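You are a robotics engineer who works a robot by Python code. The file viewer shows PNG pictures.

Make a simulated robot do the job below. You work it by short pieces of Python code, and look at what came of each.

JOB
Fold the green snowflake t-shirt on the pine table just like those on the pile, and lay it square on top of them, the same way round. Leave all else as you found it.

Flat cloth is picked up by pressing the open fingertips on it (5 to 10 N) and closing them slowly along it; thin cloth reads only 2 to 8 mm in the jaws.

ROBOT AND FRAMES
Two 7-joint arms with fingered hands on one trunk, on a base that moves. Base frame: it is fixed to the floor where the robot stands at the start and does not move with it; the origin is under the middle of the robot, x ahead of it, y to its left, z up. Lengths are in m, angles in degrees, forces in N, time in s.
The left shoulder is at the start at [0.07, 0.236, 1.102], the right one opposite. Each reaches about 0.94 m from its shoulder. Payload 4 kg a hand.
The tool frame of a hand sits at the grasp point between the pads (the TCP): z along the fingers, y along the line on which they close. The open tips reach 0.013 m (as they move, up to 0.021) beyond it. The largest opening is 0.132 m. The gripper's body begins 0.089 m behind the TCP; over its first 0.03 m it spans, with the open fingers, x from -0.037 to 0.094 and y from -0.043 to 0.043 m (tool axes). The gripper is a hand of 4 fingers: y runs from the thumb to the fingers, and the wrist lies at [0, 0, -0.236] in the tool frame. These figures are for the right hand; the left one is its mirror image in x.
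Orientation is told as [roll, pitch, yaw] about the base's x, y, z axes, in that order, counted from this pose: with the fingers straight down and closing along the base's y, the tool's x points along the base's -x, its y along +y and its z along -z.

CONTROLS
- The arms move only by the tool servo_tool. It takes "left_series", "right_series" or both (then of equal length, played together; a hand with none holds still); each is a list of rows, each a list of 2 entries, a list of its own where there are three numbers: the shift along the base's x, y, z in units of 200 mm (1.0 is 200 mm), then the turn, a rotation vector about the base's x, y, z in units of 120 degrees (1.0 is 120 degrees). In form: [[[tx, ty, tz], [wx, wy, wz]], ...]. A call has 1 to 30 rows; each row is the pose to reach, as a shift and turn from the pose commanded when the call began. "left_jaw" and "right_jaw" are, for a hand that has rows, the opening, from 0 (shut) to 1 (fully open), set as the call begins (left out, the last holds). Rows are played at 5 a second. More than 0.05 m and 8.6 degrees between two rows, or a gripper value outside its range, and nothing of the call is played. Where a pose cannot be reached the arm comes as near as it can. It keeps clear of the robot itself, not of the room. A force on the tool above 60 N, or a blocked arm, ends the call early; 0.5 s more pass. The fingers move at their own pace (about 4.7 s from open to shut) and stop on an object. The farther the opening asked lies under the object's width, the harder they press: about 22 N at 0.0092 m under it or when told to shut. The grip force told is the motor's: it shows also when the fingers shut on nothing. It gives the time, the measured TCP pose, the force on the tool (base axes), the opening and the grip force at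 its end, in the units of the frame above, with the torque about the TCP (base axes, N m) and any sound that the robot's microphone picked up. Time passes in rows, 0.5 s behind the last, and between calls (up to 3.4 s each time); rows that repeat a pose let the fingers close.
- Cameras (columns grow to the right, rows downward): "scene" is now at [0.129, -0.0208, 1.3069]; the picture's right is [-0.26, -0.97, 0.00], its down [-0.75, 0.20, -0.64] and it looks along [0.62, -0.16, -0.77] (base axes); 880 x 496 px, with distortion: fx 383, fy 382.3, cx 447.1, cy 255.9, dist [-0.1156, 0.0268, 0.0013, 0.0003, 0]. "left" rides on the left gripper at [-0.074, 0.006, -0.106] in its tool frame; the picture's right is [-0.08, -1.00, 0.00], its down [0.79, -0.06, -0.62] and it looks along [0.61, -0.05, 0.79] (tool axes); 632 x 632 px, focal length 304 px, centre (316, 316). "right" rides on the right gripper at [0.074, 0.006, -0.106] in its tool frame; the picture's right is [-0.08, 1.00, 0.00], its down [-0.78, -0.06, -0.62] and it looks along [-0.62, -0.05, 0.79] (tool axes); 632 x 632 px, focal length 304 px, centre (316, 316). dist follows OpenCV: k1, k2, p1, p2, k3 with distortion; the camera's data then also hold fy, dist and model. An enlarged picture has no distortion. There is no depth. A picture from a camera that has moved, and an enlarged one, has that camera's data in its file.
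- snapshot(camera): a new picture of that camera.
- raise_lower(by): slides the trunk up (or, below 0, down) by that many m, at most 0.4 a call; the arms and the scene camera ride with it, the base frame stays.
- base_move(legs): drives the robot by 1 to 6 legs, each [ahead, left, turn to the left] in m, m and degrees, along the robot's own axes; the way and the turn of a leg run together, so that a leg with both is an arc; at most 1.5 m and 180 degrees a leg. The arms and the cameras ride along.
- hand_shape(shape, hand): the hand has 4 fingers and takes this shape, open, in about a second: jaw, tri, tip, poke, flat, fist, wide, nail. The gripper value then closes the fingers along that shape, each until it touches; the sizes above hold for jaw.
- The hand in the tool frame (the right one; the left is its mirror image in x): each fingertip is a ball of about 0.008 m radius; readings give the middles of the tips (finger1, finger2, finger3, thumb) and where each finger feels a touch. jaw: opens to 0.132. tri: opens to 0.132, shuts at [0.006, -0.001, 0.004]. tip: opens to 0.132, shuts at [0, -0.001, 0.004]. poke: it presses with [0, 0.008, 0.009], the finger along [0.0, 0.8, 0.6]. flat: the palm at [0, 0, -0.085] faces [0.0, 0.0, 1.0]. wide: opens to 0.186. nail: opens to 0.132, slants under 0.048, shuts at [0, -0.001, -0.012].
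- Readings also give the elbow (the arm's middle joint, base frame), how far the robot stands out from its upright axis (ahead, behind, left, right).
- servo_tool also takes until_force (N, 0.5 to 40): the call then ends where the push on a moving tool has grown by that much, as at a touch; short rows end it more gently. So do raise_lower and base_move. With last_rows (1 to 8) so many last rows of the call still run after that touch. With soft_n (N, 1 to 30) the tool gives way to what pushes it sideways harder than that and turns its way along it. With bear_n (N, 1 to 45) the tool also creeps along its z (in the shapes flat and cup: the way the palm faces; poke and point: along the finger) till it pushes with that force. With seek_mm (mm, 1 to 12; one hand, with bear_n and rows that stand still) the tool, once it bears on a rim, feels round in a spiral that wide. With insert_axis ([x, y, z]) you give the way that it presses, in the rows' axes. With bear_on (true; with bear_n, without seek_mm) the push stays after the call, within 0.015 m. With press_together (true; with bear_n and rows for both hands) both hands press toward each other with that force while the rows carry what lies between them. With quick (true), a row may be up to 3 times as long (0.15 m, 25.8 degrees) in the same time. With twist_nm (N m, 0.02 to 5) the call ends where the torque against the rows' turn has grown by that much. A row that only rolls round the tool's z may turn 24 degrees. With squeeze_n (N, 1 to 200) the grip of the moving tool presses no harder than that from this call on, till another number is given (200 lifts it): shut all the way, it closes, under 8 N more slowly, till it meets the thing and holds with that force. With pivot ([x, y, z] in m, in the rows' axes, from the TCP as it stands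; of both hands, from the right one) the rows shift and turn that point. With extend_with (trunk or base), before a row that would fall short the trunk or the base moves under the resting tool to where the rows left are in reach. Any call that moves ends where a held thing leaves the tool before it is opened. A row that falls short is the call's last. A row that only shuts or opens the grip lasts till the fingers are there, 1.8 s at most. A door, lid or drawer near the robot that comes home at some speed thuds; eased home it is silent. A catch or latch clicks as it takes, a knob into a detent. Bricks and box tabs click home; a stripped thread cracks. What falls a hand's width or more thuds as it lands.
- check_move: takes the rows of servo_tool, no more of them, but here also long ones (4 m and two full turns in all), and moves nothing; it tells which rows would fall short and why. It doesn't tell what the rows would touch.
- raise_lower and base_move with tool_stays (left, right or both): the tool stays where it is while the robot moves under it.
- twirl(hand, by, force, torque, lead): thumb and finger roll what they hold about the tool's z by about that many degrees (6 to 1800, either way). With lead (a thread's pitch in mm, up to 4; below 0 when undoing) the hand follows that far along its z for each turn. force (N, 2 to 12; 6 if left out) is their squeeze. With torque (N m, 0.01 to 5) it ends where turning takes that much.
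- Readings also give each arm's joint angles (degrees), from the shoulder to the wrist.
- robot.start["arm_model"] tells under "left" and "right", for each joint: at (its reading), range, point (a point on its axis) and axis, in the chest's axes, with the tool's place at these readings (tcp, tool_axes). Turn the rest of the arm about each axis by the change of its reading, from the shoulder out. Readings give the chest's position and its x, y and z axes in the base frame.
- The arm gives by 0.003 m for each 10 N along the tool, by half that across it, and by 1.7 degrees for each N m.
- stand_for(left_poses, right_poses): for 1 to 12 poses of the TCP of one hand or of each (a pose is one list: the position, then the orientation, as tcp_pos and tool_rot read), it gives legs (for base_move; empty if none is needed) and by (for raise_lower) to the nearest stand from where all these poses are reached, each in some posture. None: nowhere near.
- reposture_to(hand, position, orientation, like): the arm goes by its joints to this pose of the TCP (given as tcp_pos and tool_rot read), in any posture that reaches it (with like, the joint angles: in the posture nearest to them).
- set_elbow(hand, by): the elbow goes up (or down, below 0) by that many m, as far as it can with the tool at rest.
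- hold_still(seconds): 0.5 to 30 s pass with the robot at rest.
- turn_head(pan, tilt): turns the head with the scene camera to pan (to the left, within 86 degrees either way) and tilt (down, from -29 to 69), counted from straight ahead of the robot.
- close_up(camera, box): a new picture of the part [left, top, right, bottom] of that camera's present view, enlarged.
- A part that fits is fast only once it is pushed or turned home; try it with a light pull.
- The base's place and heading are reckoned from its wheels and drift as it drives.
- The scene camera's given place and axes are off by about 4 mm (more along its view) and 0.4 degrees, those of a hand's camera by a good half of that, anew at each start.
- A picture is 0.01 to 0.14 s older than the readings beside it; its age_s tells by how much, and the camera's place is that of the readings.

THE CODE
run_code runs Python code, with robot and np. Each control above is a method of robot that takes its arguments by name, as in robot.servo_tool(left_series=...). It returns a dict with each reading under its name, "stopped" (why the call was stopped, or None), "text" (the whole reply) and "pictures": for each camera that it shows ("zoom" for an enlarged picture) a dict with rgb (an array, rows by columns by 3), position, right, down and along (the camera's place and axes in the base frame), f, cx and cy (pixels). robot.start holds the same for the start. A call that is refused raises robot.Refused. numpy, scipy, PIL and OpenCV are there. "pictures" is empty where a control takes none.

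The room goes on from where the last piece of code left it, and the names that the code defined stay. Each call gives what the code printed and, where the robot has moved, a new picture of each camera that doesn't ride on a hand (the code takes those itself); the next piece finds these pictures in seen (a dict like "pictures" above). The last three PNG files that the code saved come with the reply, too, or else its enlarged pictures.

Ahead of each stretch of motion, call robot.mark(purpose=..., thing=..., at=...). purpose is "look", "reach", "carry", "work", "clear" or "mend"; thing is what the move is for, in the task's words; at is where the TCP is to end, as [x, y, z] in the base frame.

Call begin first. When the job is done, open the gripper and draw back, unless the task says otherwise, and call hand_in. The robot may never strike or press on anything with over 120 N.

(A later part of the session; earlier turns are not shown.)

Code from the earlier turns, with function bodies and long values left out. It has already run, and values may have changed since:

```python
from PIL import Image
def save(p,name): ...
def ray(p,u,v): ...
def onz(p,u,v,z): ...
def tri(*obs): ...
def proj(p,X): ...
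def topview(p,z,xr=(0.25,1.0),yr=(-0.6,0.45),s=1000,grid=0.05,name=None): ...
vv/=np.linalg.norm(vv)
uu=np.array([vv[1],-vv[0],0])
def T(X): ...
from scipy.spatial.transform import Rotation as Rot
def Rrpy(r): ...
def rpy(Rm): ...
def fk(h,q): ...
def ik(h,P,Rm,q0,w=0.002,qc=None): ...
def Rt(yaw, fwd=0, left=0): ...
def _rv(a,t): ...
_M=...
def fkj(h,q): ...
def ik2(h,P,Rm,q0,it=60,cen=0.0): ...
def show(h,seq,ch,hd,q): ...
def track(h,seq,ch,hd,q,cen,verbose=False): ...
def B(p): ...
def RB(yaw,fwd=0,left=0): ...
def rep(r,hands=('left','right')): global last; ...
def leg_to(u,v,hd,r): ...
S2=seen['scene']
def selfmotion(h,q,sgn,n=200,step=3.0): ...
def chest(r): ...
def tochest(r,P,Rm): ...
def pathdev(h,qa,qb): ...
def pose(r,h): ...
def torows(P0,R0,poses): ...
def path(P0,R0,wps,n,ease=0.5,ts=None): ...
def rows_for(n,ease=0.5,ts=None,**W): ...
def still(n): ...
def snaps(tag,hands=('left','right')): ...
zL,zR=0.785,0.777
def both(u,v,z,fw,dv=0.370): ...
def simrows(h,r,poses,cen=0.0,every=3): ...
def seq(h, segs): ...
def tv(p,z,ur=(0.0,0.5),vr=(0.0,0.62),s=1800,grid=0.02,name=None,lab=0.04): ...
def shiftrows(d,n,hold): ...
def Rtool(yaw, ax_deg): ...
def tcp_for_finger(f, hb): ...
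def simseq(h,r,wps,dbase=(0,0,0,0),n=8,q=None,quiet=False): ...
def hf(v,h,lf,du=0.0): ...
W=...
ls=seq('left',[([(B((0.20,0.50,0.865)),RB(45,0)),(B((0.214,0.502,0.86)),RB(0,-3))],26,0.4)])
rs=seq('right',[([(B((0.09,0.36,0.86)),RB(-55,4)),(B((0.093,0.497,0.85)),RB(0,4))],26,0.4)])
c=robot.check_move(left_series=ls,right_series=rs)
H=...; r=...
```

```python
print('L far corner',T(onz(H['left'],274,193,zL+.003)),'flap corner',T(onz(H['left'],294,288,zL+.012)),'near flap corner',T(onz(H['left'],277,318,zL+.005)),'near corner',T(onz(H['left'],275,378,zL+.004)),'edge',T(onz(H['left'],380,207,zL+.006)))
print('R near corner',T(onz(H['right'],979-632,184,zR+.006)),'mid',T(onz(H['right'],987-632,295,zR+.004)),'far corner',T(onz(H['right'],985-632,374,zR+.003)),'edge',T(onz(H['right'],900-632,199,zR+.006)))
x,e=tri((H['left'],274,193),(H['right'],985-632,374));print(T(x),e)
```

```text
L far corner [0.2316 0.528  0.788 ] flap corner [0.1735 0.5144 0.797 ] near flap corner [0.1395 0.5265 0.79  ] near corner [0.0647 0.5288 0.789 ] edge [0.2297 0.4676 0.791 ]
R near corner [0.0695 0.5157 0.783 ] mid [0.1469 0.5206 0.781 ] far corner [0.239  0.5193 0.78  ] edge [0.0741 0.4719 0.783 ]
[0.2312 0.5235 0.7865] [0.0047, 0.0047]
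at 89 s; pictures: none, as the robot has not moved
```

```python
rw=rows_for(6,ease=0.8,left=[(B((0.210,0.503,0.805)),RB(0,-3))],right=[(B((0.091,0.495,0.798)),RB(0,3))])
c=robot.check_move(**rw);print(c['text'].split('\n')[0])
if c['text'].startswith('every row'):
    robot.mark(purpose="reach",thing="green t-shirt, pinch both hem corners",at=B((0.091,0.495,0.79)).tolist())
    r=robot.servo_tool(**rw);rep(r)
    if r['stopped'] is None:
        r=robot.servo_tool(left_series=still(6),right_series=still(6),bear_n=6);rep(r)
        H=snaps('h16')
        if min(r['left_contact_force'][2],r['right_contact_force'][2])>3.5:
            r=robot.servo_tool(left_series=still(8),right_series=still(8),bear_n=6,left_jaw=0,right_jaw=0);rep(r)
            H=snaps('h17')
            a=robot.close_up(camera="left",box=[220,180,440,400])["pictures"]['zoom']
            b=robot.close_up(camera="right",box=[190,180,410,400])["pictures"]['zoom']
            Image.fromarray(np.hstack([a['rgb'],b['rgb']])).save('h17z.png')
```

```text
every row is in reach
t 91.1 stopped None base [0.1733, -0.0682, 8.9] chest z 1.3522
  left T [0.2095 0.5032 0.8056] rot [0.1, 3.1, 13.3] F [0.0, 0.4, 0.1] w 0.0334 g 0.0 
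     q [82.6, 19.5, -125.1, 95.6, -53.8, -7.5, -100.5] elbow [0.1923 0.7239 1.291 ]
  right T [0.0913 0.4956 0.798 ] rot [0.1, -3.1, 13.3] F [0.0, 0.2, 0.0] w 0.0331 g 0.1 
     q [1.1, -2.1, -49.8, 97.3, -21.1, -97.7, -23.9] elbow [-0.155   0.2241  1.0071]
t 92.8 stopped None base [0.1732, -0.0682, 8.9] chest z 1.3524
  left T [0.2101 0.5019 0.8003] rot [-0.3, 3.0, 13.3] F [-0.9, 0.3, 7.4] w 0.0326 g 0.0 
     q [81.9, 19.4, -125.3, 94.6, -52.9, -7.5, -101.3] elbow [0.191  0.7235 1.2871]
  right T [0.0919 0.4955 0.7881] rot [0.1, -3.3, 13.3] F [-0.4, -0.7, 6.3] w 0.0326 g 0.0 
     q [1.7, -1.7, -50.4, 95.6, -20.9, -96.0, -23.4] elbow [-0.1515  0.2223  1.0071]
t 96.8 stopped None base [0.1733, -0.0682, 8.9] chest z 1.3522
  left T [0.2095 0.5014 0.7999] rot [0.0, 3.0, 13.3] F [0.4, -0.8, 4.6] w 0.0 g 21.4 
     q [81.9, 19.2, -125.2, 94.6, -53.2, -7.6, -101.0] elbow [0.1916 0.7219 1.2871]
  right T [0.0928 0.4952 0.7881] rot [0.2, -3.3, 13.3] F [1.1, -0.7, 6.5] w 0.0 g 22.2 
     q [1.7, -1.6, -50.3, 95.7, -20.9, -95.9, -23.4] elbow [-0.1515  0.2213  1.0069]
at 97 s; pictures: scene, h16.png, h17.png, h17z.png
```

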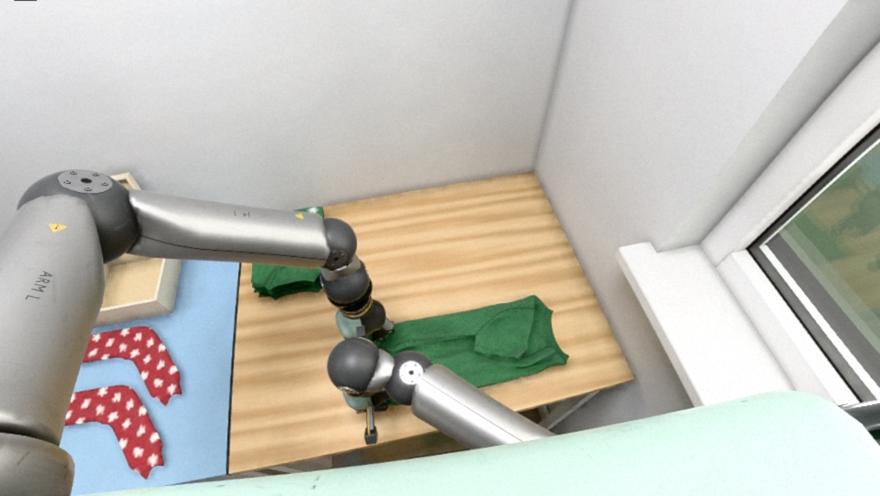

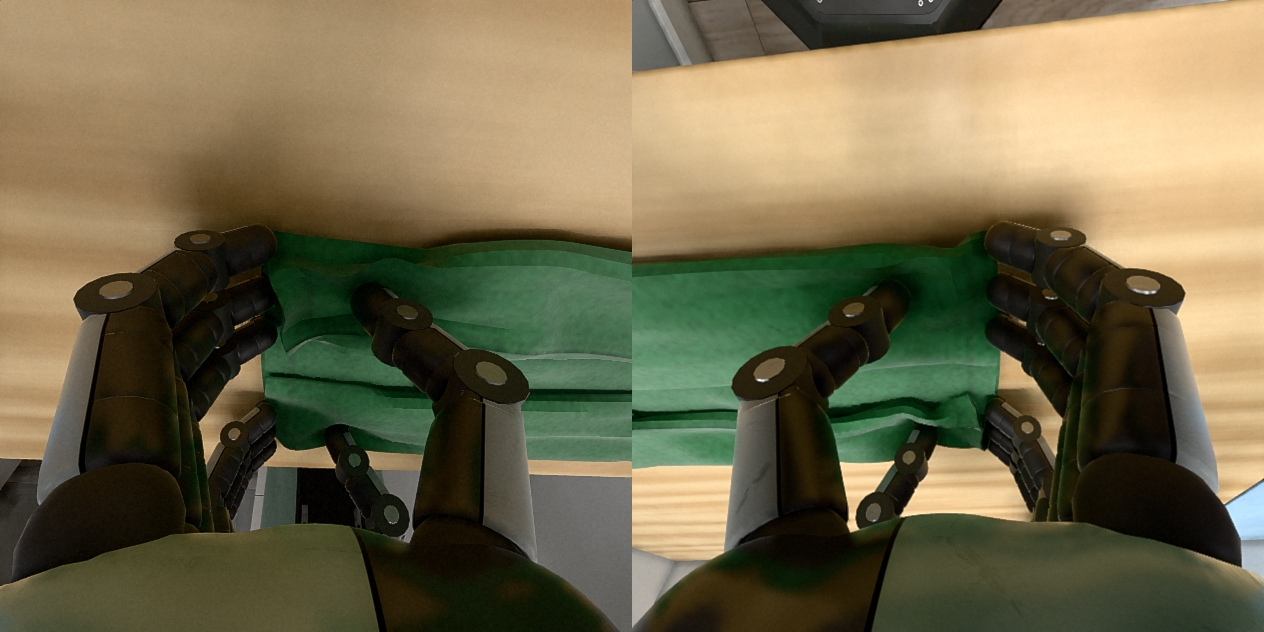

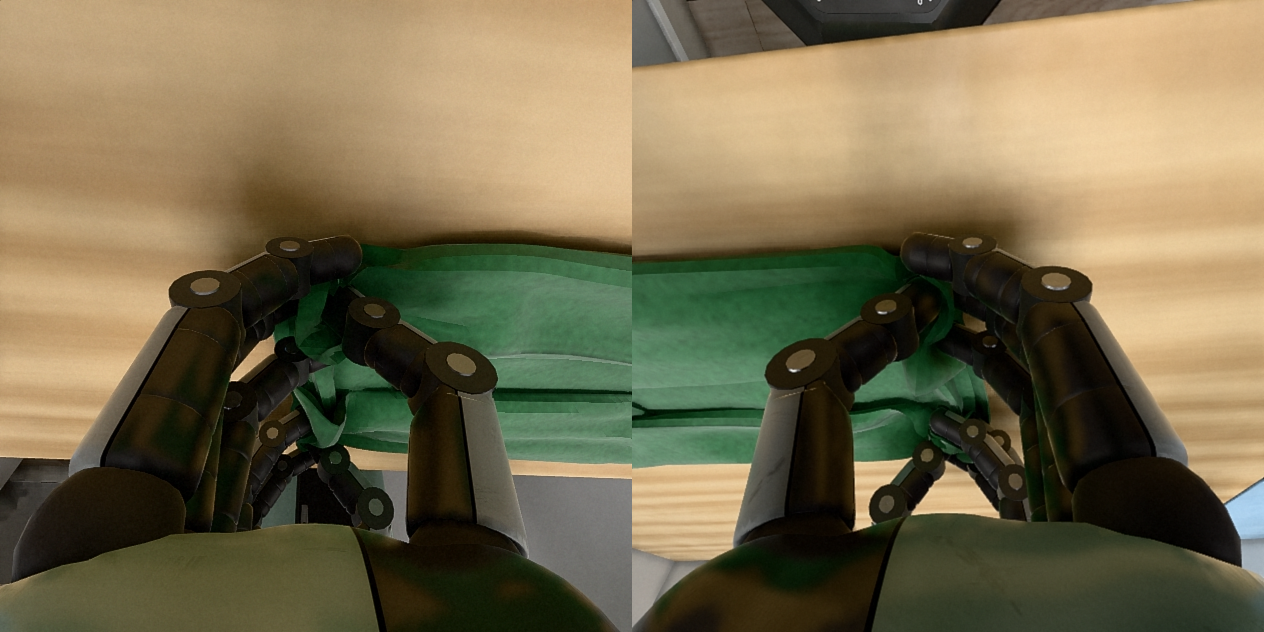

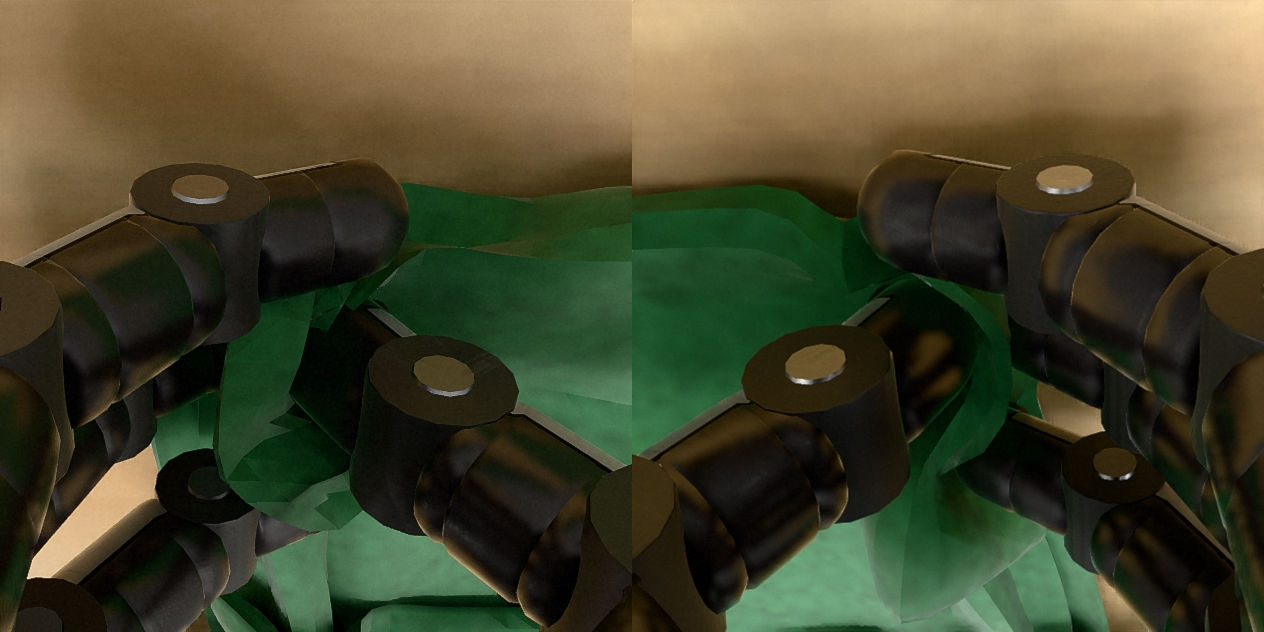

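```python
def hf(v,h,lf=0,fl=-3,fr=3,du=0.0):
    return (B((0.2095+du,v,0.800+h)),RB(0,fl,lf)),(B((0.0925+du,v-0.0065,0.788+h)),RB(0,fr,lf))
for vmax,lf in ((0.58,0),(0.60,8),(0.62,12),(0.64,15)):
    W=[hf(0.515,0.025),hf(vmax-0.02,0.06,lf*0.7,-2,6),hf(vmax,0.15,lf,2,13)]
    rw=rows_for(14,ease=0.7,left=[w[0] for w in W],right=[w[1] for w in W])
    print(vmax,lf,[l for l in robot.check_move(**rw)['text'].split('\n') if 'fingertips' not in l])
```

```text
0.58 0 ["right hand would fall short: row 8, 9, 10, 11, 12, 13, 14 (row 8: the arm would meet the robot's body; short by 0.015 m and 1.0 degrees; another posture of the arm reaches the last pose; with extend_with the robot looks for a place from which the rows are in reach)"]
0.6 8 ["right hand would fall short: row 7, 8, 9, 10, 11, 12, 13, 14 (row 7: the arm would meet the robot's body; short by 0.014 m and 1.0 degrees; another posture of the arm reaches the last pose; with extend_with the robot looks for a place from which the rows are in reach)"]
0.62 12 ["right hand would fall short: row 6, 7, 8, 9, 10, 11, 12, 13, 14 (row 6: the arm would meet the robot's body; short by 0.011 m and 1.0 degrees; another posture of the arm reaches the last pose; with extend_with the robot looks for a place from which the rows are in reach)"]
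0.64 15 ["right hand would fall short: row 6, 7, 8, 9, 10, 11, 12, 13, 14 (row 6: the arm would meet the robot's body; short by 0.025 m and 2.0 degrees; another posture of the arm reaches the last pose; with extend_with the robot looks for a place from which the rows are in reach)"]
at 97 s; pictures: scene
```

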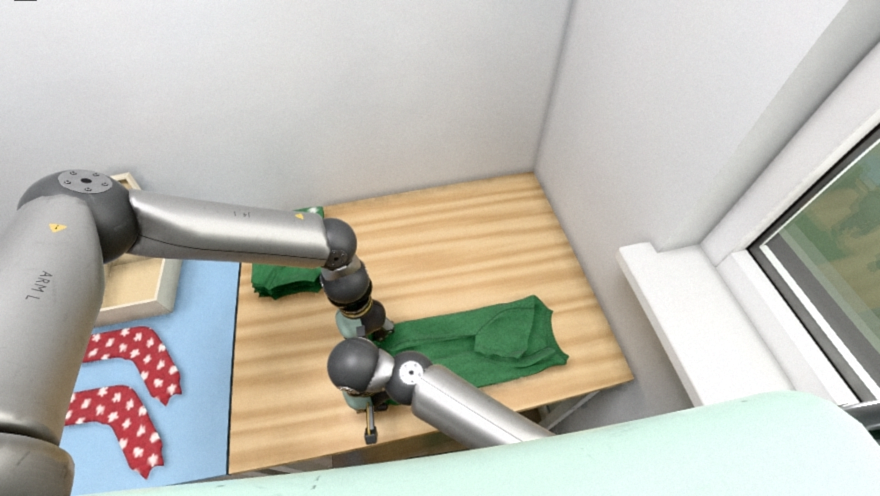

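```python
def short(c): return [l[:170] for l in c['text'].split('\n') if 'fingertips' not in l]
for vmax,lf,fr,h in ((0.54,0,22,0.21),(0.55,0,25,0.21),(0.55,-8,25,0.21),(0.56,-10,25,0.21),(0.53,0,30,0.23)):
    W=[hf(0.512,0.025),hf(vmax-0.008,0.09,lf*0.7,0,fr*0.4),hf(vmax,h,lf,8,fr)]
    rw=rows_for(14,ease=0.7,left=[w[0] for w in W],right=[w[1] for w in W])
    print(vmax,lf,fr,short(robot.check_move(**rw)))
for vend in (0.27,0.25,0.23,0.21):
    W=[hf(0.512,0.025),hf(0.52,0.18,0,6,20),hf(0.40,0.16,0,5,18),hf(vend+0.04,0.08,0,0,8),hf(vend,0.0,0)]
    rw=rows_for(30,ease=0.0,left=[w[0] for w in W],right=[w[1] for w in W])
    print(vend,short(robot.check_move(**rw)))
```

```text
0.54 0 22 ['right hand would fall short: row 11, 12, 13, 14 (row 11: joint 6 at its end (1 is at the shoulder); short by 0.009 m and 1.0 degrees; the last pose is in reach with the t']
0.55 0 25 ['right hand would fall short: row 12, 13, 14 (row 12: joint 6 at its end (1 is at the shoulder); short by 0.013 m and 1.0 degrees; the last pose is in reach with the trunk']
0.55 -8 25 ['right hand would fall short: row 9, 10, 11, 12, 13, 14 (row 9: joint 6 at its end (1 is at the shoulder); short by 0.009 m and 1.0 degrees; the last pose is in reach with']
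0.56 -10 25 ['right hand would fall short: row 9, 10, 11, 12, 13, 14 (row 9: joint 6 at its end (1 is at the shoulder); short by 0.018 m and 2.0 degrees; the last pose is in reach with']
0.53 0 30 ['right hand would fall short: row 11, 12, 13, 14 (row 11: joint 6 at its end (1 is at the shoulder); short by 0.014 m and 2.0 degrees; the last pose is in reach with the t']
0.27 ['right hand would fall short: row 10, 11, 12, 13 (row 10: joint 6 at its end (1 is at the shoulder); short by 0.007 m and 1.0 degrees; another posture of the arm reaches t']
0.25 ['right hand would fall short: row 10, 11, 12, 13 (row 10: joint 6 at its end (1 is at the shoulder); short by 0.008 m and 1.0 degrees; another posture of the arm reaches t']
0.23 ["left hand would fall short: row 30 (row 30: the arm would meet the robot's body; short by 0.017 m and 1.0 degrees; the last pose is in reach with the trunk moved by -0.05", 'right hand would fall short: row 10, 11, 12, 13 (row 10: joint 6 at its end (1 is at the shoulder); short by 0.01 m and 2.0 degrees; another posture of the arm reaches th']
0.21 ["left hand would fall short: row 29, 30 (row 29: the arm would meet the robot's body; short by 0.021 m and 1.0 degrees; the last pose is in reach with the trunk moved by -", 'right hand would fall short: row 9, 10, 11, 12 (row 9: joint 6 at its end (1 is at the shoulder); short by 0.006 m and 1.0 degrees; another posture of the arm reaches the']
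at 97 s; pictures: scene
```

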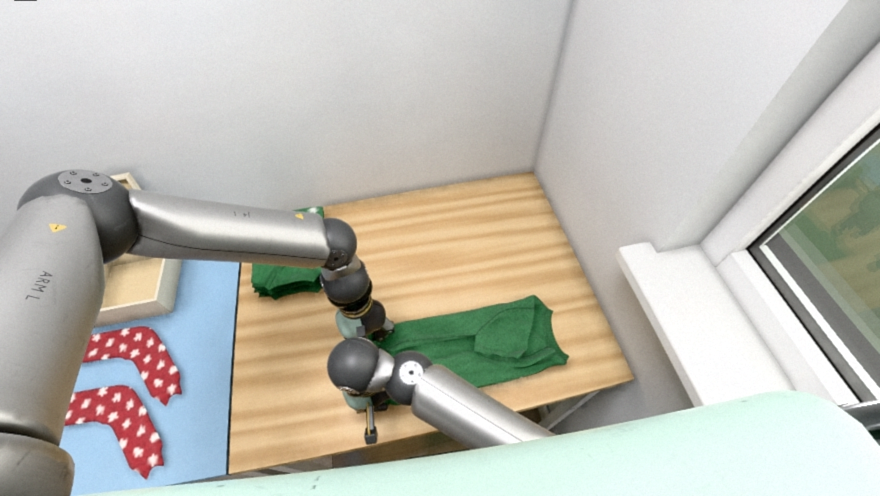

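```python
for vmax,h in ((0.54,0.20),(0.56,0.19),(0.575,0.18)):
  for lf,fr in ((10,12),(20,8),(20,18),(10,25),(30,10)):
    W=[hf(0.512,0.025),hf(vmax-0.015,0.09,lf*0.5,0,fr*0.5),hf(vmax,h,lf,min(fr-6,8),fr)]
    rw=rows_for(14,ease=0.7,left=[w[0] for w in W],right=[w[1] for w in W])
    print(vmax,h,lf,fr,[s[:130] for s in short(robot.check_move(**rw))])
```

```text
0.54 0.2 10 12 ['every row is in reach']
0.54 0.2 20 8 ['every row is in reach']
0.54 0.2 20 18 ['every row is in reach']
0.54 0.2 10 25 ['every row is in reach']
0.54 0.2 30 10 ['every row is in reach']
0.56 0.19 10 12 ['every row is in reach']
0.56 0.19 20 8 ['every row is in reach']
0.56 0.19 20 18 ['every row is in reach']
0.56 0.19 10 25 ['every row is in reach']
0.56 0.19 30 10 ['every row is in reach']
0.575 0.18 10 12 ['every row is in reach']
0.575 0.18 20 8 ['every row is in reach']
0.575 0.18 20 18 ['every row is in reach']
0.575 0.18 10 25 ['every row is in reach']
0.575 0.18 30 10 ['every row is in reach']
at 97 s; pictures: scene
```

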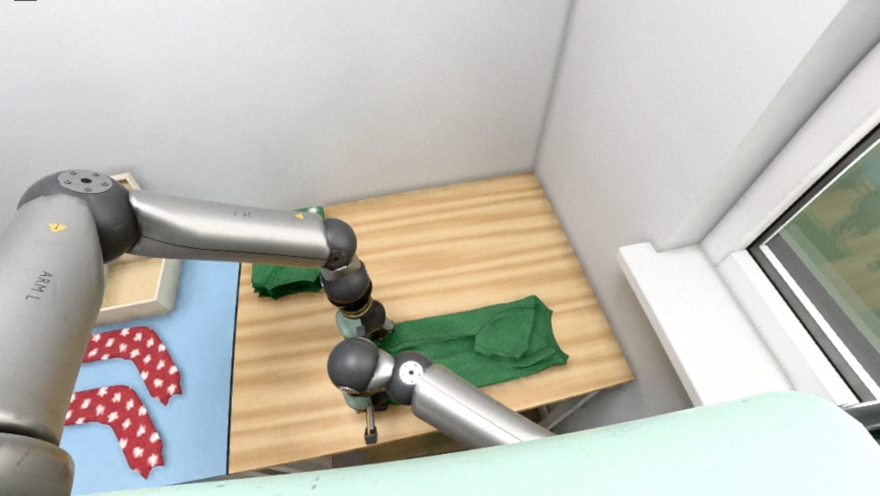

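```python
for vmax in (0.605,0.59,0.575):
    W=[hf(0.512,0.025),hf(vmax-0.03,0.09,12,-1,5),hf(vmax,0.18,20,2,9)]
    rw=rows_for(15,ease=0.7,left=[w[0] for w in W],right=[w[1] for w in W])
    c=robot.check_move(**rw);print(vmax,short(c))
    if c['text'].startswith('every row'):break
if c['text'].startswith('every row'):
    robot.mark(purpose="work",thing="green t-shirt: fold in half, hem to collar",at=hf(0.28,0.025)[1][0].tolist())
    r=robot.servo_tool(**rw);rep(r)
    H=snaps('h18')
    Zc=robot.close_up(camera="scene",box=[270,255,550,435])["pictures"]['zoom']
    tv(Zc,0.785,ur=(0.0,0.36),vr=(0.12,0.70),name='tv1.png');
```

```text
0.605 ["right hand would fall short: row 9, 10, 11, 12, 13, 14, 15 (row 9: the arm would meet the robot's body; short by 0.009 m and 1.0 degrees; another posture of the arm reach"]
0.59 ['every row is in reach']
t 100.8 stopped None base [0.1733, -0.0682, 8.9] chest z 1.3522
  left T [0.2094 0.5921 0.9781] rot [19.9, -1.7, 12.9] F [-0.3, -0.6, -0.1] w 0.0 g 22.0 
     q [108.7, 17.2, -128.7, 116.6, -73.1, 3.2, -82.5] elbow [0.1871 0.7118 1.4419]
  right T [0.0917 0.584  0.9659] rot [20.1, -8.2, 10.9] F [1.0, 0.2, -1.1] w 0.0 g 21.8 
     q [8.6, -5.6, -65.7, 115.4, 30.0, -104.0, -54.7] elbow [-0.1155  0.2466  1.0151]
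at 101 s; pictures: scene, h18.png, tv1.png
```

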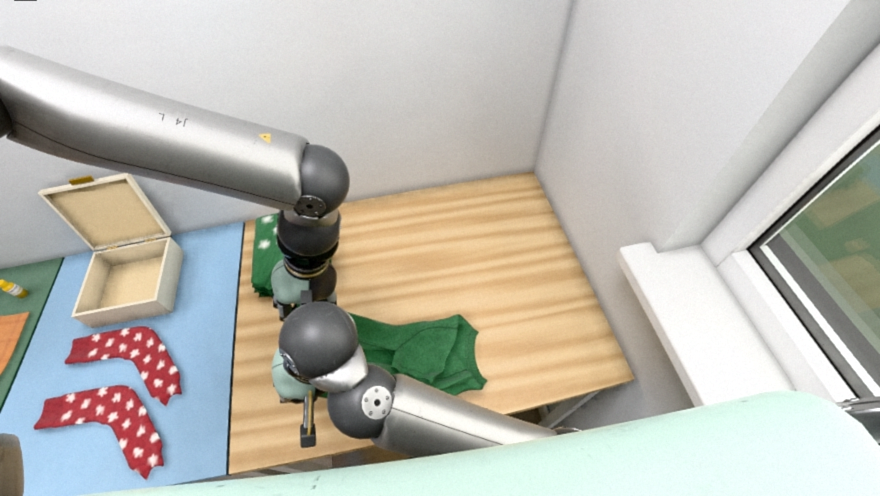

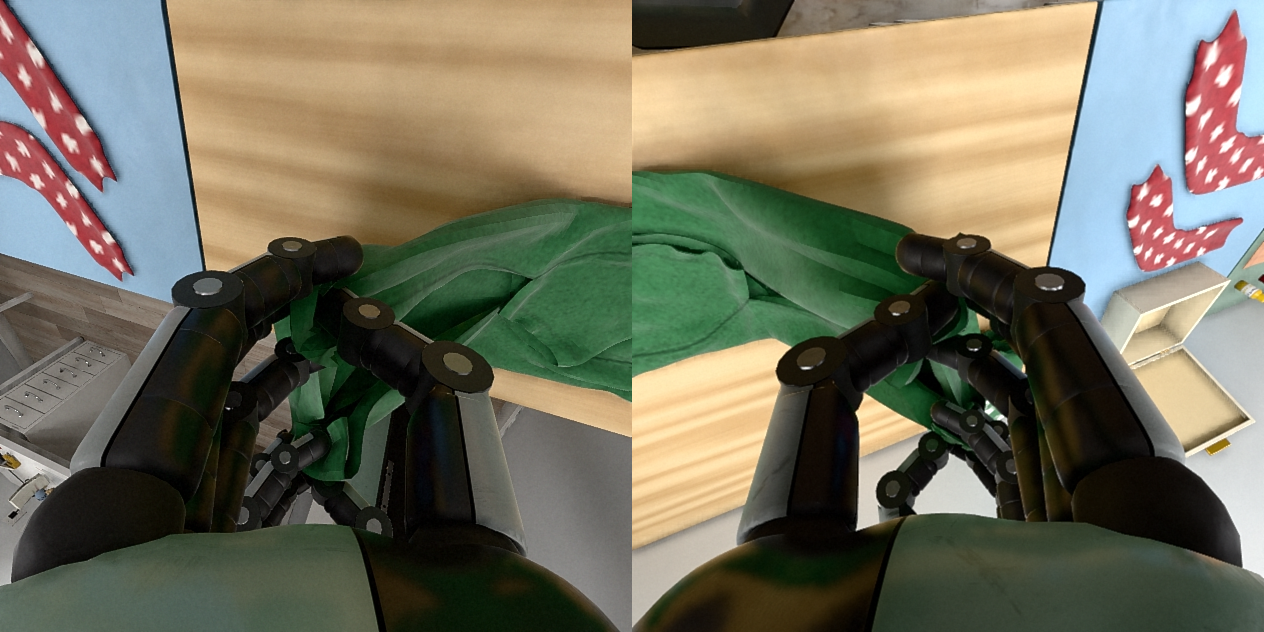

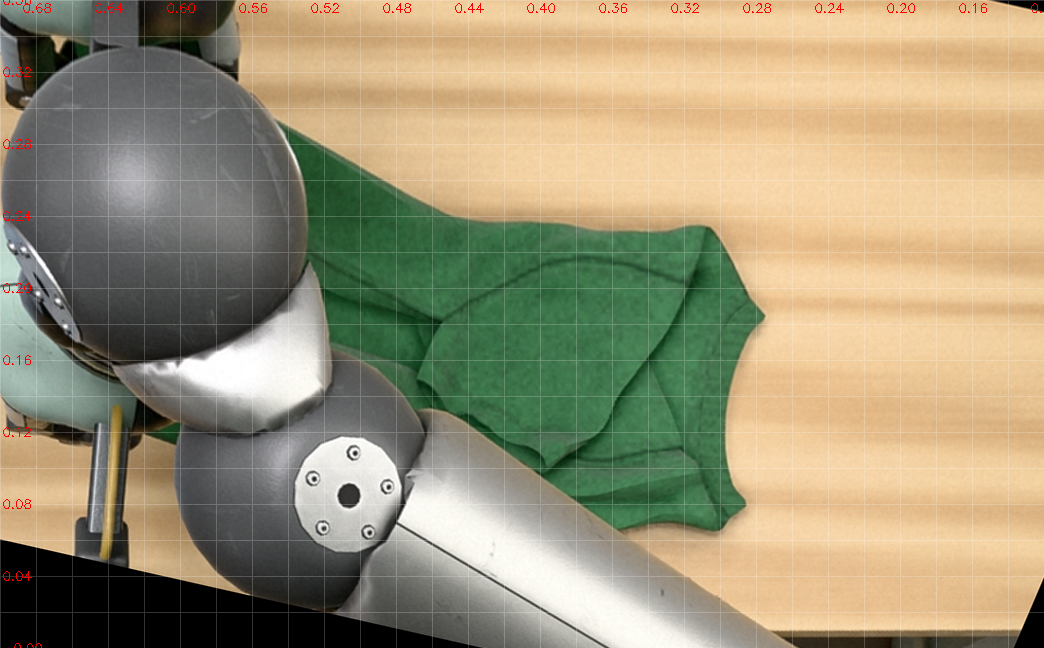

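```python
def hf2(v,h,lf=0,fl=-3,fr=3,du=-0.003,rot=0.0):
    d=0.0585*np.tan(np.radians(rot))
    return (B((0.2095+du,v-d,0.800+h)),RB(-rot,fl,lf)),(B((0.0925+du,v-0.0065+d,0.788+h)),RB(-rot,fr,lf))
W=[hf2(0.50,0.172,20,2,9,0,0),hf2(0.42,0.135,17,0,7,-0.001,1),hf2(0.367,0.078,14,-2,5,-0.002,2),hf2(0.338,0.024,12,-3,3,-0.003,3)]
rw=rows_for(22,ease=0.6,left=[w[0] for w in W],right=[w[1] for w in W])
c=robot.check_move(**rw);print(short(c))
if c['text'].startswith('every row'):
    r=robot.servo_tool(**rw);rep(r)
    H=snaps('h19')
    Zc=robot.close_up(camera="scene",box=[300,255,580,435])["pictures"]['zoom']
    tv(Zc,0.785,ur=(0.0,0.36),vr=(0.12,0.70),name='tv1.png');
```

```text
['every row is in reach']
t 106.7 stopped None base [0.1733, -0.0682, 8.9] chest z 1.3524
  left T [0.207  0.3333 0.8237] rot [12.1, 3.2, 11.2] F [0.0, 0.0, 0.6] w 0.0 g 22.1 
     q [80.1, -17.9, -125.0, 61.7, -69.7, 8.0, -95.1] elbow [0.1574 0.5021 1.279 ]
  right T [0.0893 0.3337 0.8115] rot [12.4, -3.0, 9.7] F [0.4, 0.1, 0.5] w 0.0 g 22.4 
     q [-17.9, 1.2, -27.9, 117.7, 38.6, -94.0, -103.0] elbow [-0.2638  0.2041  1.013 ]
at 107 s; pictures: scene, h19.png, tv1.png
```

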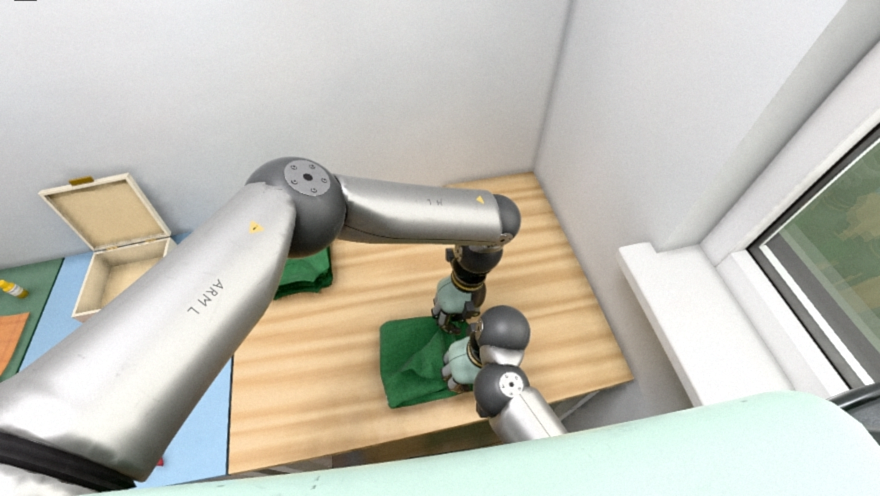

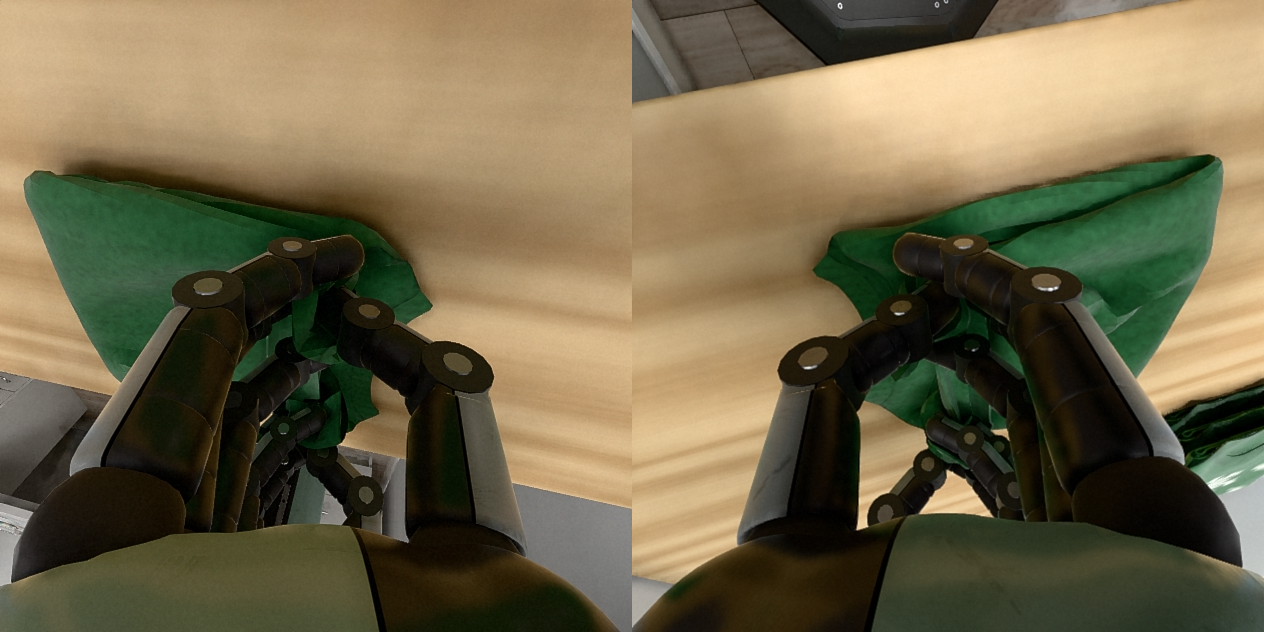

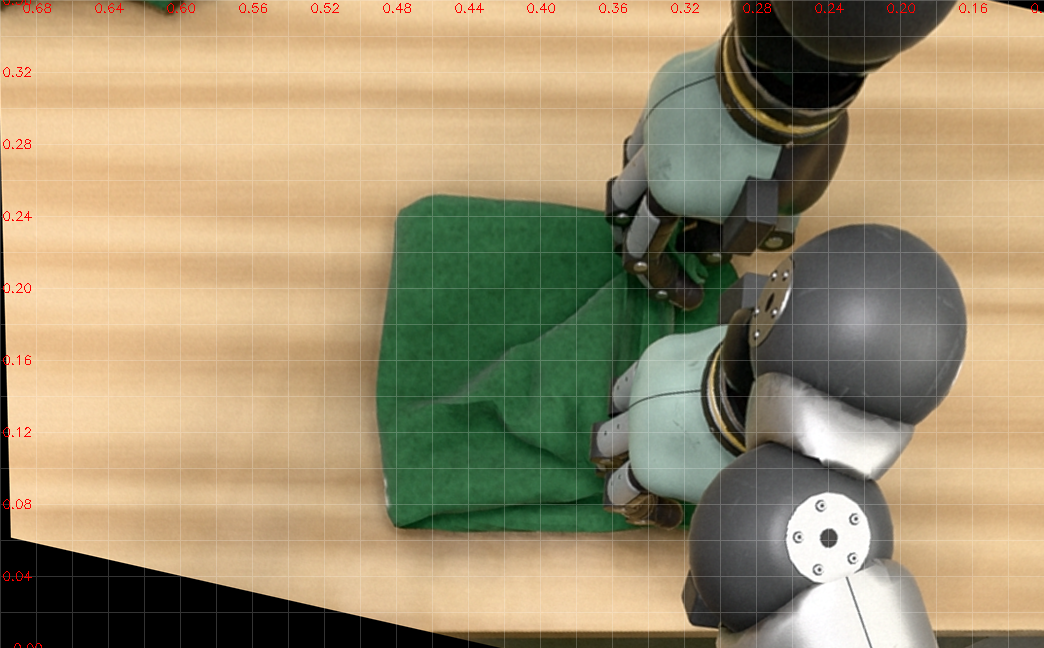

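```python
print('tips L',T(onz(H['left'],432,306,zL+.002)),T(onz(H['left'],378,414,zL+.002)),'R',T(onz(H['right'],813-632,270,zR+.002)))
A=hf2(0.333,0.024,10,-3,3,-0.003,3);Bq=hf2(0.281,0.020,0,-3,3,-0.003,3);C=hf2(0.283,0.045,0,-3,3,-0.003,3);D=hf2(0.305,0.065,0,-3,3,-0.003,3)
ls=seq('left',[([A[0]],3,0),([Bq[0]],10,0.4),([C[0],D[0]],6,0.6)])
rs=seq('right',[([A[1]],3,0),([Bq[1]],10,0.4),([C[1],D[1]],6,0.6)])
c=robot.check_move(left_series=ls,right_series=rs);print(short(c))
if c['text'].startswith('every row'):
    robot.mark(purpose="clear",thing="green t-shirt, half fold: let go and smooth the hem",at=D[1][0].tolist())
    r=robot.servo_tool(left_series=ls,right_series=rs,left_jaw=0.2,right_jaw=0.2);rep(r)
    H=snaps('h20')
    a=robot.close_up(camera="left",box=[130,130,470,470])["pictures"]['zoom']
    b=robot.close_up(camera="right",box=[170,130,510,470])["pictures"]['zoom']
    Image.fromarray(np.hstack([a['rgb'],b['rgb']])).save('h20z.png')
    Zc=robot.close_up(camera="scene",box=[350,295,550,425])["pictures"]['zoom']
    tv(Zc,0.785,ur=(0.02,0.32),vr=(0.20,0.56),s=2500,name='tv1.png');
```

```text
tips L [0.1854 0.278  0.787 ] [0.0755 0.2893 0.787 ] R [0.079  0.2773 0.779 ]
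['every row is in reach']
t 111.3 stopped stopped in row 18 (right hand): the arm was blocked (forearm on something outside); the commanded pose is now the measured one base [0.17, -0.0668, 8.7] chest z 1.352
  left T [0.2051 0.2825 0.8472] rot [-0.1, 3.0, 10.3] F [0.3, 0.3, 0.2] w 0.0274 g 0.0 
     q [82.2, -12.6, -118.6, 69.1, -62.3, 5.0, -94.3] elbow [0.1727 0.5314 1.292 ]
  right T [0.0853 0.2859 0.833 ] rot [0.9, -2.4, 10.3] F [0.0, 0.1, -0.2] w 0.0272 g 0.1 
     q [-10.2, 17.2, -37.5, 122.0, 29.5, -102.5, -80.0] elbow [-0.2277  0.1099  1.0158]
at 111 s; hardest press of base, trunk or arm so far: 60 N; pictures: scene, h20.png, h20z.png, tv1.png
```

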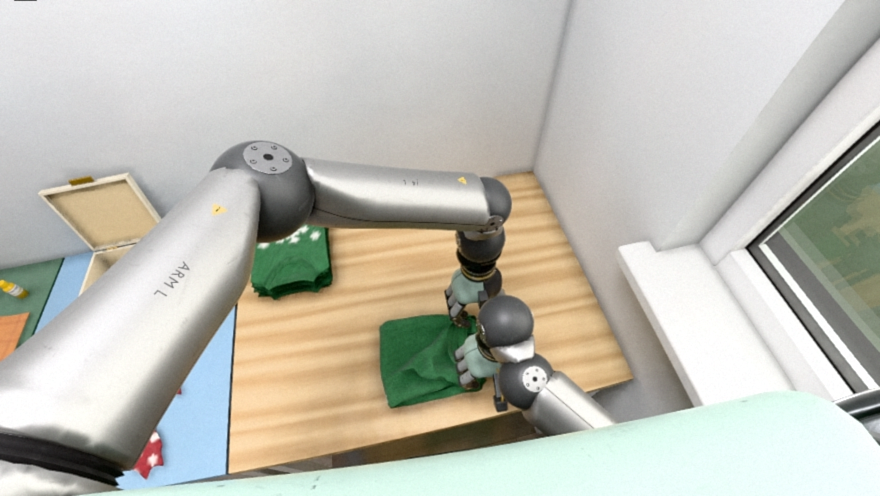

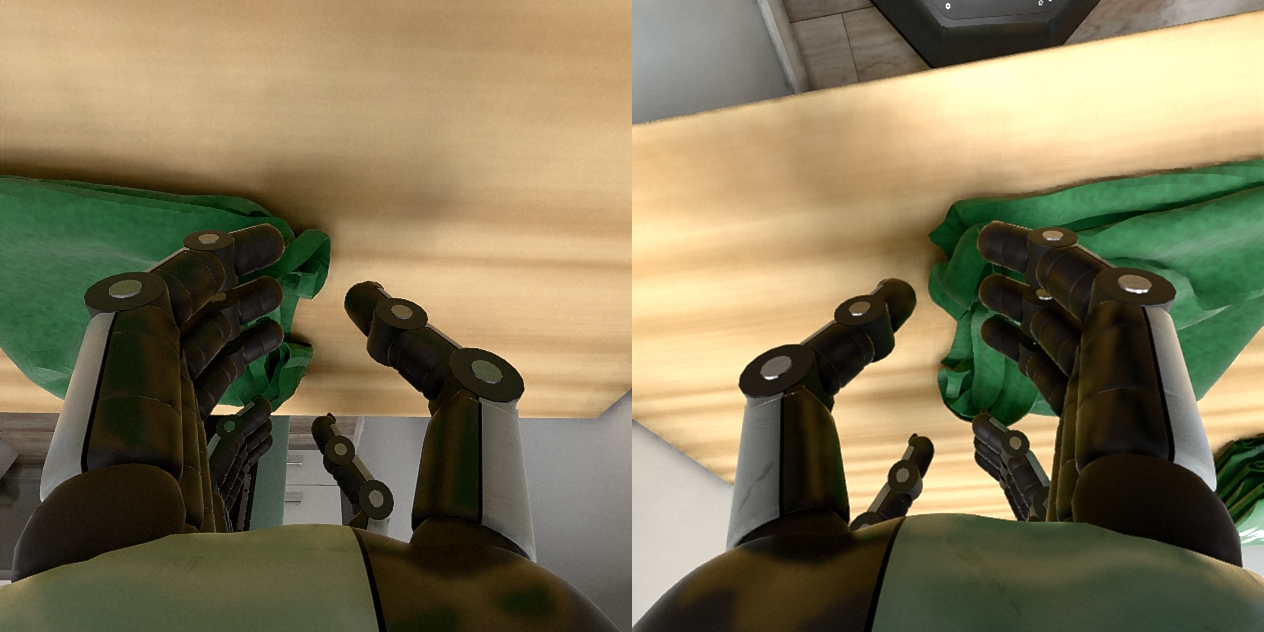

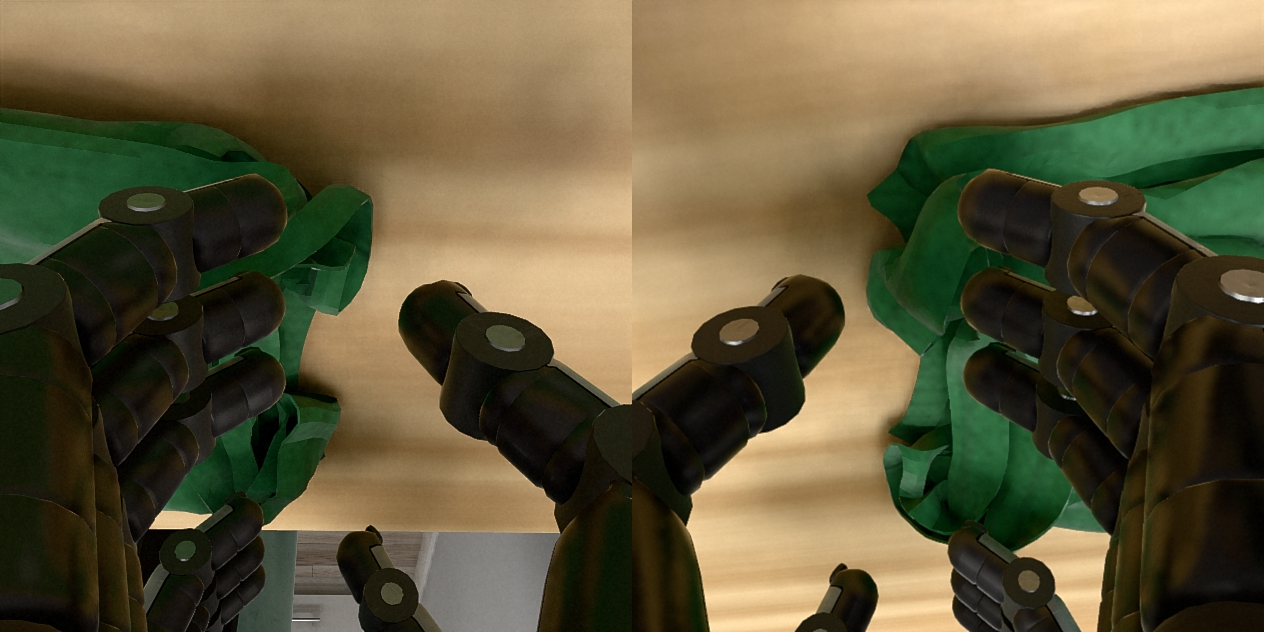

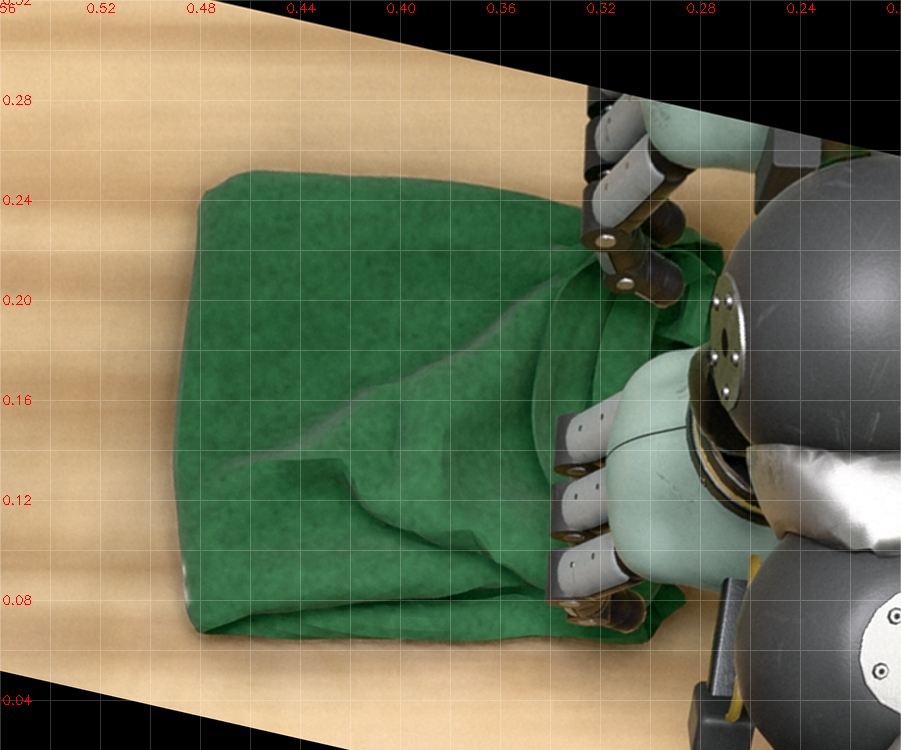

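```python
print(r['text'])
c0,Rc0=chest(r)
for q,e,mg in selfmotion('right',r['right_joint angles'],-1,n=24)[::3]: print(np.round(q).astype(int),np.round(T(Rc0@e+c0),3),round(mg))
S5=seen['scene']
for px in ((619,249),(660,310),(700,370),(725,403)): print('sill edge',T(onz(S5,*px,1.0)),T(onz(S5,*px,1.017)))
```

```text
t: 111.3
left_tcp_pos: [0.6326, -0.1103, 0.8472]
left_tool_rot: [-0.1, 3.0, 10.3]
left_contact_force: [0.3, 0.3, 0.2]
left_moment: [-0.06, 0.03, 0.0]
left_grip_width: 0.0274
left_grip_force: 0.0
left_shape: jaw
left_fingertips: [[-0.0236, 0.0207, 0.0048], [0.0003, 0.0213, 0.0049], [0.0235, 0.0215, 0.0043], [-0.0007, -0.0216, 0.0041]]
left_joint angles: [82.2, -12.6, -118.6, 69.1, -62.3, 5.0, -94.3]
left_elbow: [0.543, 0.1242, 1.292]
right_tcp_pos: [0.5153, -0.135, 0.833]
right_tool_rot: [0.9, -2.4, 10.3]
right_contact_force: [0.0, 0.1, -0.2]
right_moment: [-0.02, 0.01, 0.01]
right_grip_width: 0.0272
right_grip_force: 0.1
right_shape: jaw
right_fingertips: [[0.0227, 0.0209, 0.0053], [0.0001, 0.0209, 0.0049], [-0.0228, 0.022, 0.0054], [0.0007, -0.023, 0.0043]]
right_joint angles: [-10.2, 17.2, -37.5, 122.0, 29.5, -102.5, -80.0]
right_elbow: [0.252, -0.3791, 1.0158]
left joints allow a turn about the tool's z of: [100.0, -280.0]
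right joints allow a turn about the tool's z of: [270.0, -120.0]
the right forearm leant on something, up to 64 N
trunk travel left (down, up): [-0.831, 0.109]
robot x, y, heading: [0.17, -0.0668, 8.7]
stands out: [0.56, 0.29, 0.3, 0.39]
chest position: [0.1724, -0.0698, 1.352]
chest axes: [[0.9885, 0.1514, -0.0019], [-0.1514, 0.9885, 0.0014], [0.0021, -0.0011, 1.0]]
head pan, tilt: [-8.0, 56.0]
hardest press of base, trunk or arm so far: 60 N
stops so far: 1
stopped in row 18 (right hand): the arm was blocked (forearm on something outside); the commanded pose is now the measured one
[ -11   17  -36  122   27 -102  -79] [-0.231  0.113  1.015] 13
[ -13   14  -33  122   20 -102  -76] [-0.241  0.125  1.014] 13
[ -14   12  -29  122   13 -102  -73] [-0.249  0.137  1.013] 13
[ -16   10  -26  123    6 -102  -69] [-0.256  0.15   1.013] 13
[ -17    7  -23  123   -2 -102  -66] [-0.262  0.164  1.013] 13
[ -18    5  -20  123   -9 -102  -63] [-0.266  0.178  1.013] 13
[ -19    2  -17  122  -16 -102  -59] [-0.268  0.193  1.013] 13
[ -19   -1  -14  122  -23 -102  -56] [-0.269  0.208  1.014] 13
sill edge [0.1943 0.0247 1.    ] [0.1848 0.0366 1.017 ]
sill edge [0.0671 0.0126 1.    ] [0.0615 0.0249 1.017 ]
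sill edge [-0.0396  0.0011  1.    ] [-0.0418  0.0137  1.017 ]
sill edge [-0.0937 -0.0098  1.    ] [-0.0942  0.0032  1.017 ]
at 111 s; hardest press of base, trunk or arm so far: 60 N; pictures: none, as the robot has not moved
```

```python
for z in (0.1,0.2,0.3): print(z,[T(onz(H['right'],a-632,b,z))[:2] for a,b in ((868,0),(932,68),(1063,42),(1102,0))])
print('leg foot (pine, left)',[T(onz(S2,a,b,0.0))[:2] for a,b in ((410,438),(400,440))],'right',T(onz(S2,598,388,0.0))[:2], 'top',T(onz(S2,388,398,0.74))[:2])
def feas(h,P,Rm,ch,hd,q0):
    Rh=Rot.from_euler('z',hd,degrees=True).as_matrix()
    q,e,pts=ik2(h,Rh.T@(np.array(P)-ch),Rh.T@Rm,q0,it=50,cen=0.15);m=_M[h]
    return e,np.min(np.minimum(q-m['lo'],m['hi']-q)),q
res=[]
for u in (-0.22,-0.18):
  for v in (0.50,0.56):
    for hd in (0,10,20):
      for z in (1.15,1.25,1.35):
        for fw in (20,32):
            ch=np.array((u,v,z))
            e1,m1,q1=feas('left',(0.565,0.72,0.85),Rt(90,fw,-3),ch,hd,[85,5,-120,50,-60,0,-20])
            e2,m2,q2=feas('right',(0.565,0.60,0.84),Rt(90,fw,3),ch,hd,[45,-10,-20,50,0,-80,-150])
            if max(e1,e2)<1e-3: res.append((round(min(m1,m2)),u,v,hd,z,fw,np.round(q1).astype(int).tolist(),np.round(q2).astype(int).tolist()))
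res.sort(key=lambda x:-x[0])
for x in res[:14]:print(x)
print();[print(x) for x in res if x[5]==20]
a=robot.close_up(camera="scene",box=[420,305,500,400])["pictures"]['zoom'];save(a,'a.png')
```

```text
0.1 [array([-0.0947,  0.1697]), array([0.021, 0.274]), array([0.0161, 0.5477]), array([-0.0355,  0.6161])]
0.2 [array([-0.0824,  0.1846]), array([0.0195, 0.2764]), array([0.0152, 0.5174]), array([-0.0303,  0.5776])]
0.3 [array([-0.0701,  0.1995]), array([0.0179, 0.2789]), array([0.0142, 0.4871]), array([-0.0251,  0.5391])]
leg foot (pine, left) [array([0.0355, 0.781 ]), array([0.0364, 0.8191])] right [0.0447 0.008 ] top [0.0089 0.7686]
(28, -0.18, 0.56, 10, 1.25, 32, [82, 10, -102, 57, -47, -16, -55], [39, 5, -30, 71, -22, -75, -119])
(27, -0.18, 0.56, 10, 1.35, 32, [71, 4, -103, 41, -37, -14, -64], [40, 6, -41, 56, -15, -59, -116])
(24, -0.22, 0.56, 10, 1.15, 32, [91, 4, -103, 46, -54, -6, -55], [48, 1, -20, 67, -29, -82, -122])
(24, -0.22, 0.56, 10, 1.25, 32, [81, 1, -103, 37, -45, -8, -62], [46, 4, -31, 58, -24, -68, -118])
(23, -0.18, 0.5, 10, 1.25, 32, [82, 16, -103, 59, -45, -14, -59], [45, 0, -37, 62, -18, -73, -117])
(23, -0.18, 0.5, 20, 1.15, 32, [91, 0, -102, 48, -52, -4, -60], [39, 5, -18, 83, -19, -92, -125])
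(23, -0.18, 0.56, 10, 1.15, 32, [93, 12, -102, 64, -55, -12, -48], [42, 0, -20, 79, -26, -88, -125])
(22, -0.18, 0.5, 10, 1.35, 32, [72, 10, -104, 44, -35, -12, -67], [45, -1, -46, 45, -12, -57, -115])
(21, -0.22, 0.5, 10, 1.25, 32, [81, 7, -103, 40, -44, -6, -65], [52, -2, -37, 47, -20, -65, -116])
(20, -0.18, 0.5, 10, 1.15, 32, [93, 19, -103, 66, -53, -10, -52], [47, -3, -27, 70, -21, -86, -121])
(20, -0.18, 0.5, 20, 1.25, 32, [81, -3, -103, 38, -44, -6, -67], [36, 9, -27, 75, -17, -79, -119])
(19, -0.22, 0.5, 10, 1.15, 32, [92, 11, -103, 49, -52, -4, -59], [54, -4, -27, 58, -25, -79, -119])
(19, -0.18, 0.56, 0, 1.25, 32, [83, 27, -102, 71, -47, -21, -49], [48, -4, -40, 56, -24, -68, -116])
(19, -0.18, 0.56, 10, 1.25, 20, [84, -4, -109, 30, -56, 6, -60], [45, -2, -17, 58, -33, -81, -121])

(19, -0.18, 0.56, 10, 1.25, 20, [84, -4, -109, 30, -56, 6, -60], [45, -2, -17, 58, -33, -81, -121])
(17, -0.18, 0.5, 10, 1.25, 20, [84, 3, -108, 34, -56, 6, -63], [51, -6, -23, 47, -28, -77, -119])
(16, -0.18, 0.56, 10, 1.15, 20, [95, -1, -108, 40, -63, 9, -54], [48, -7, -8, 66, -31, -96, -128])
(13, -0.18, 0.5, 10, 1.15, 20, [95, 6, -108, 43, -62, 9, -58], [53, -10, -14, 57, -29, -92, -124])
(11, -0.18, 0.56, 0, 1.25, 20, [85, 18, -104, 55, -57, -5, -51], [57, -12, -28, 37, -32, -70, -119])
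(9, -0.18, 0.56, 0, 1.15, 20, [97, 20, -107, 61, -64, 1, -46], [58, -14, -17, 48, -35, -86, -122])
(7, -0.22, 0.56, 0, 1.15, 20, [95, 11, -108, 42, -63, 8, -55], [73, -16, -21, 20, -32, -71, -124])
(6, -0.22, 0.5, 10, 1.15, 20, [95, -8, -141, 22, -45, 40, -45], [64, -9, -16, 38, -31, -81, -121])
(4, -0.18, 0.5, 0, 1.15, 20, [97, 27, -107, 63, -63, 2, -51], [66, -19, -22, 33, -31, -79, -119])
(3, -0.18, 0.5, 20, 1.15, 20, [95, -18, -144, 23, -41, 42, -40], [45, -3, -6, 73, -25, -99, -129])
(2, -0.18, 0.5, 10, 1.35, 20, [74, -9, -145, 16, -31, 30, -40], [57, -9, -35, 21, -24, -55, -116])
(1, -0.18, 0.5, 0, 1.25, 20, [86, 25, -104, 57, -56, -3, -56], [65, -22, -27, 17, -16, -63, -131])
at 111 s; hardest press of base, trunk or arm so far: 60 N; pictures: a.png
```

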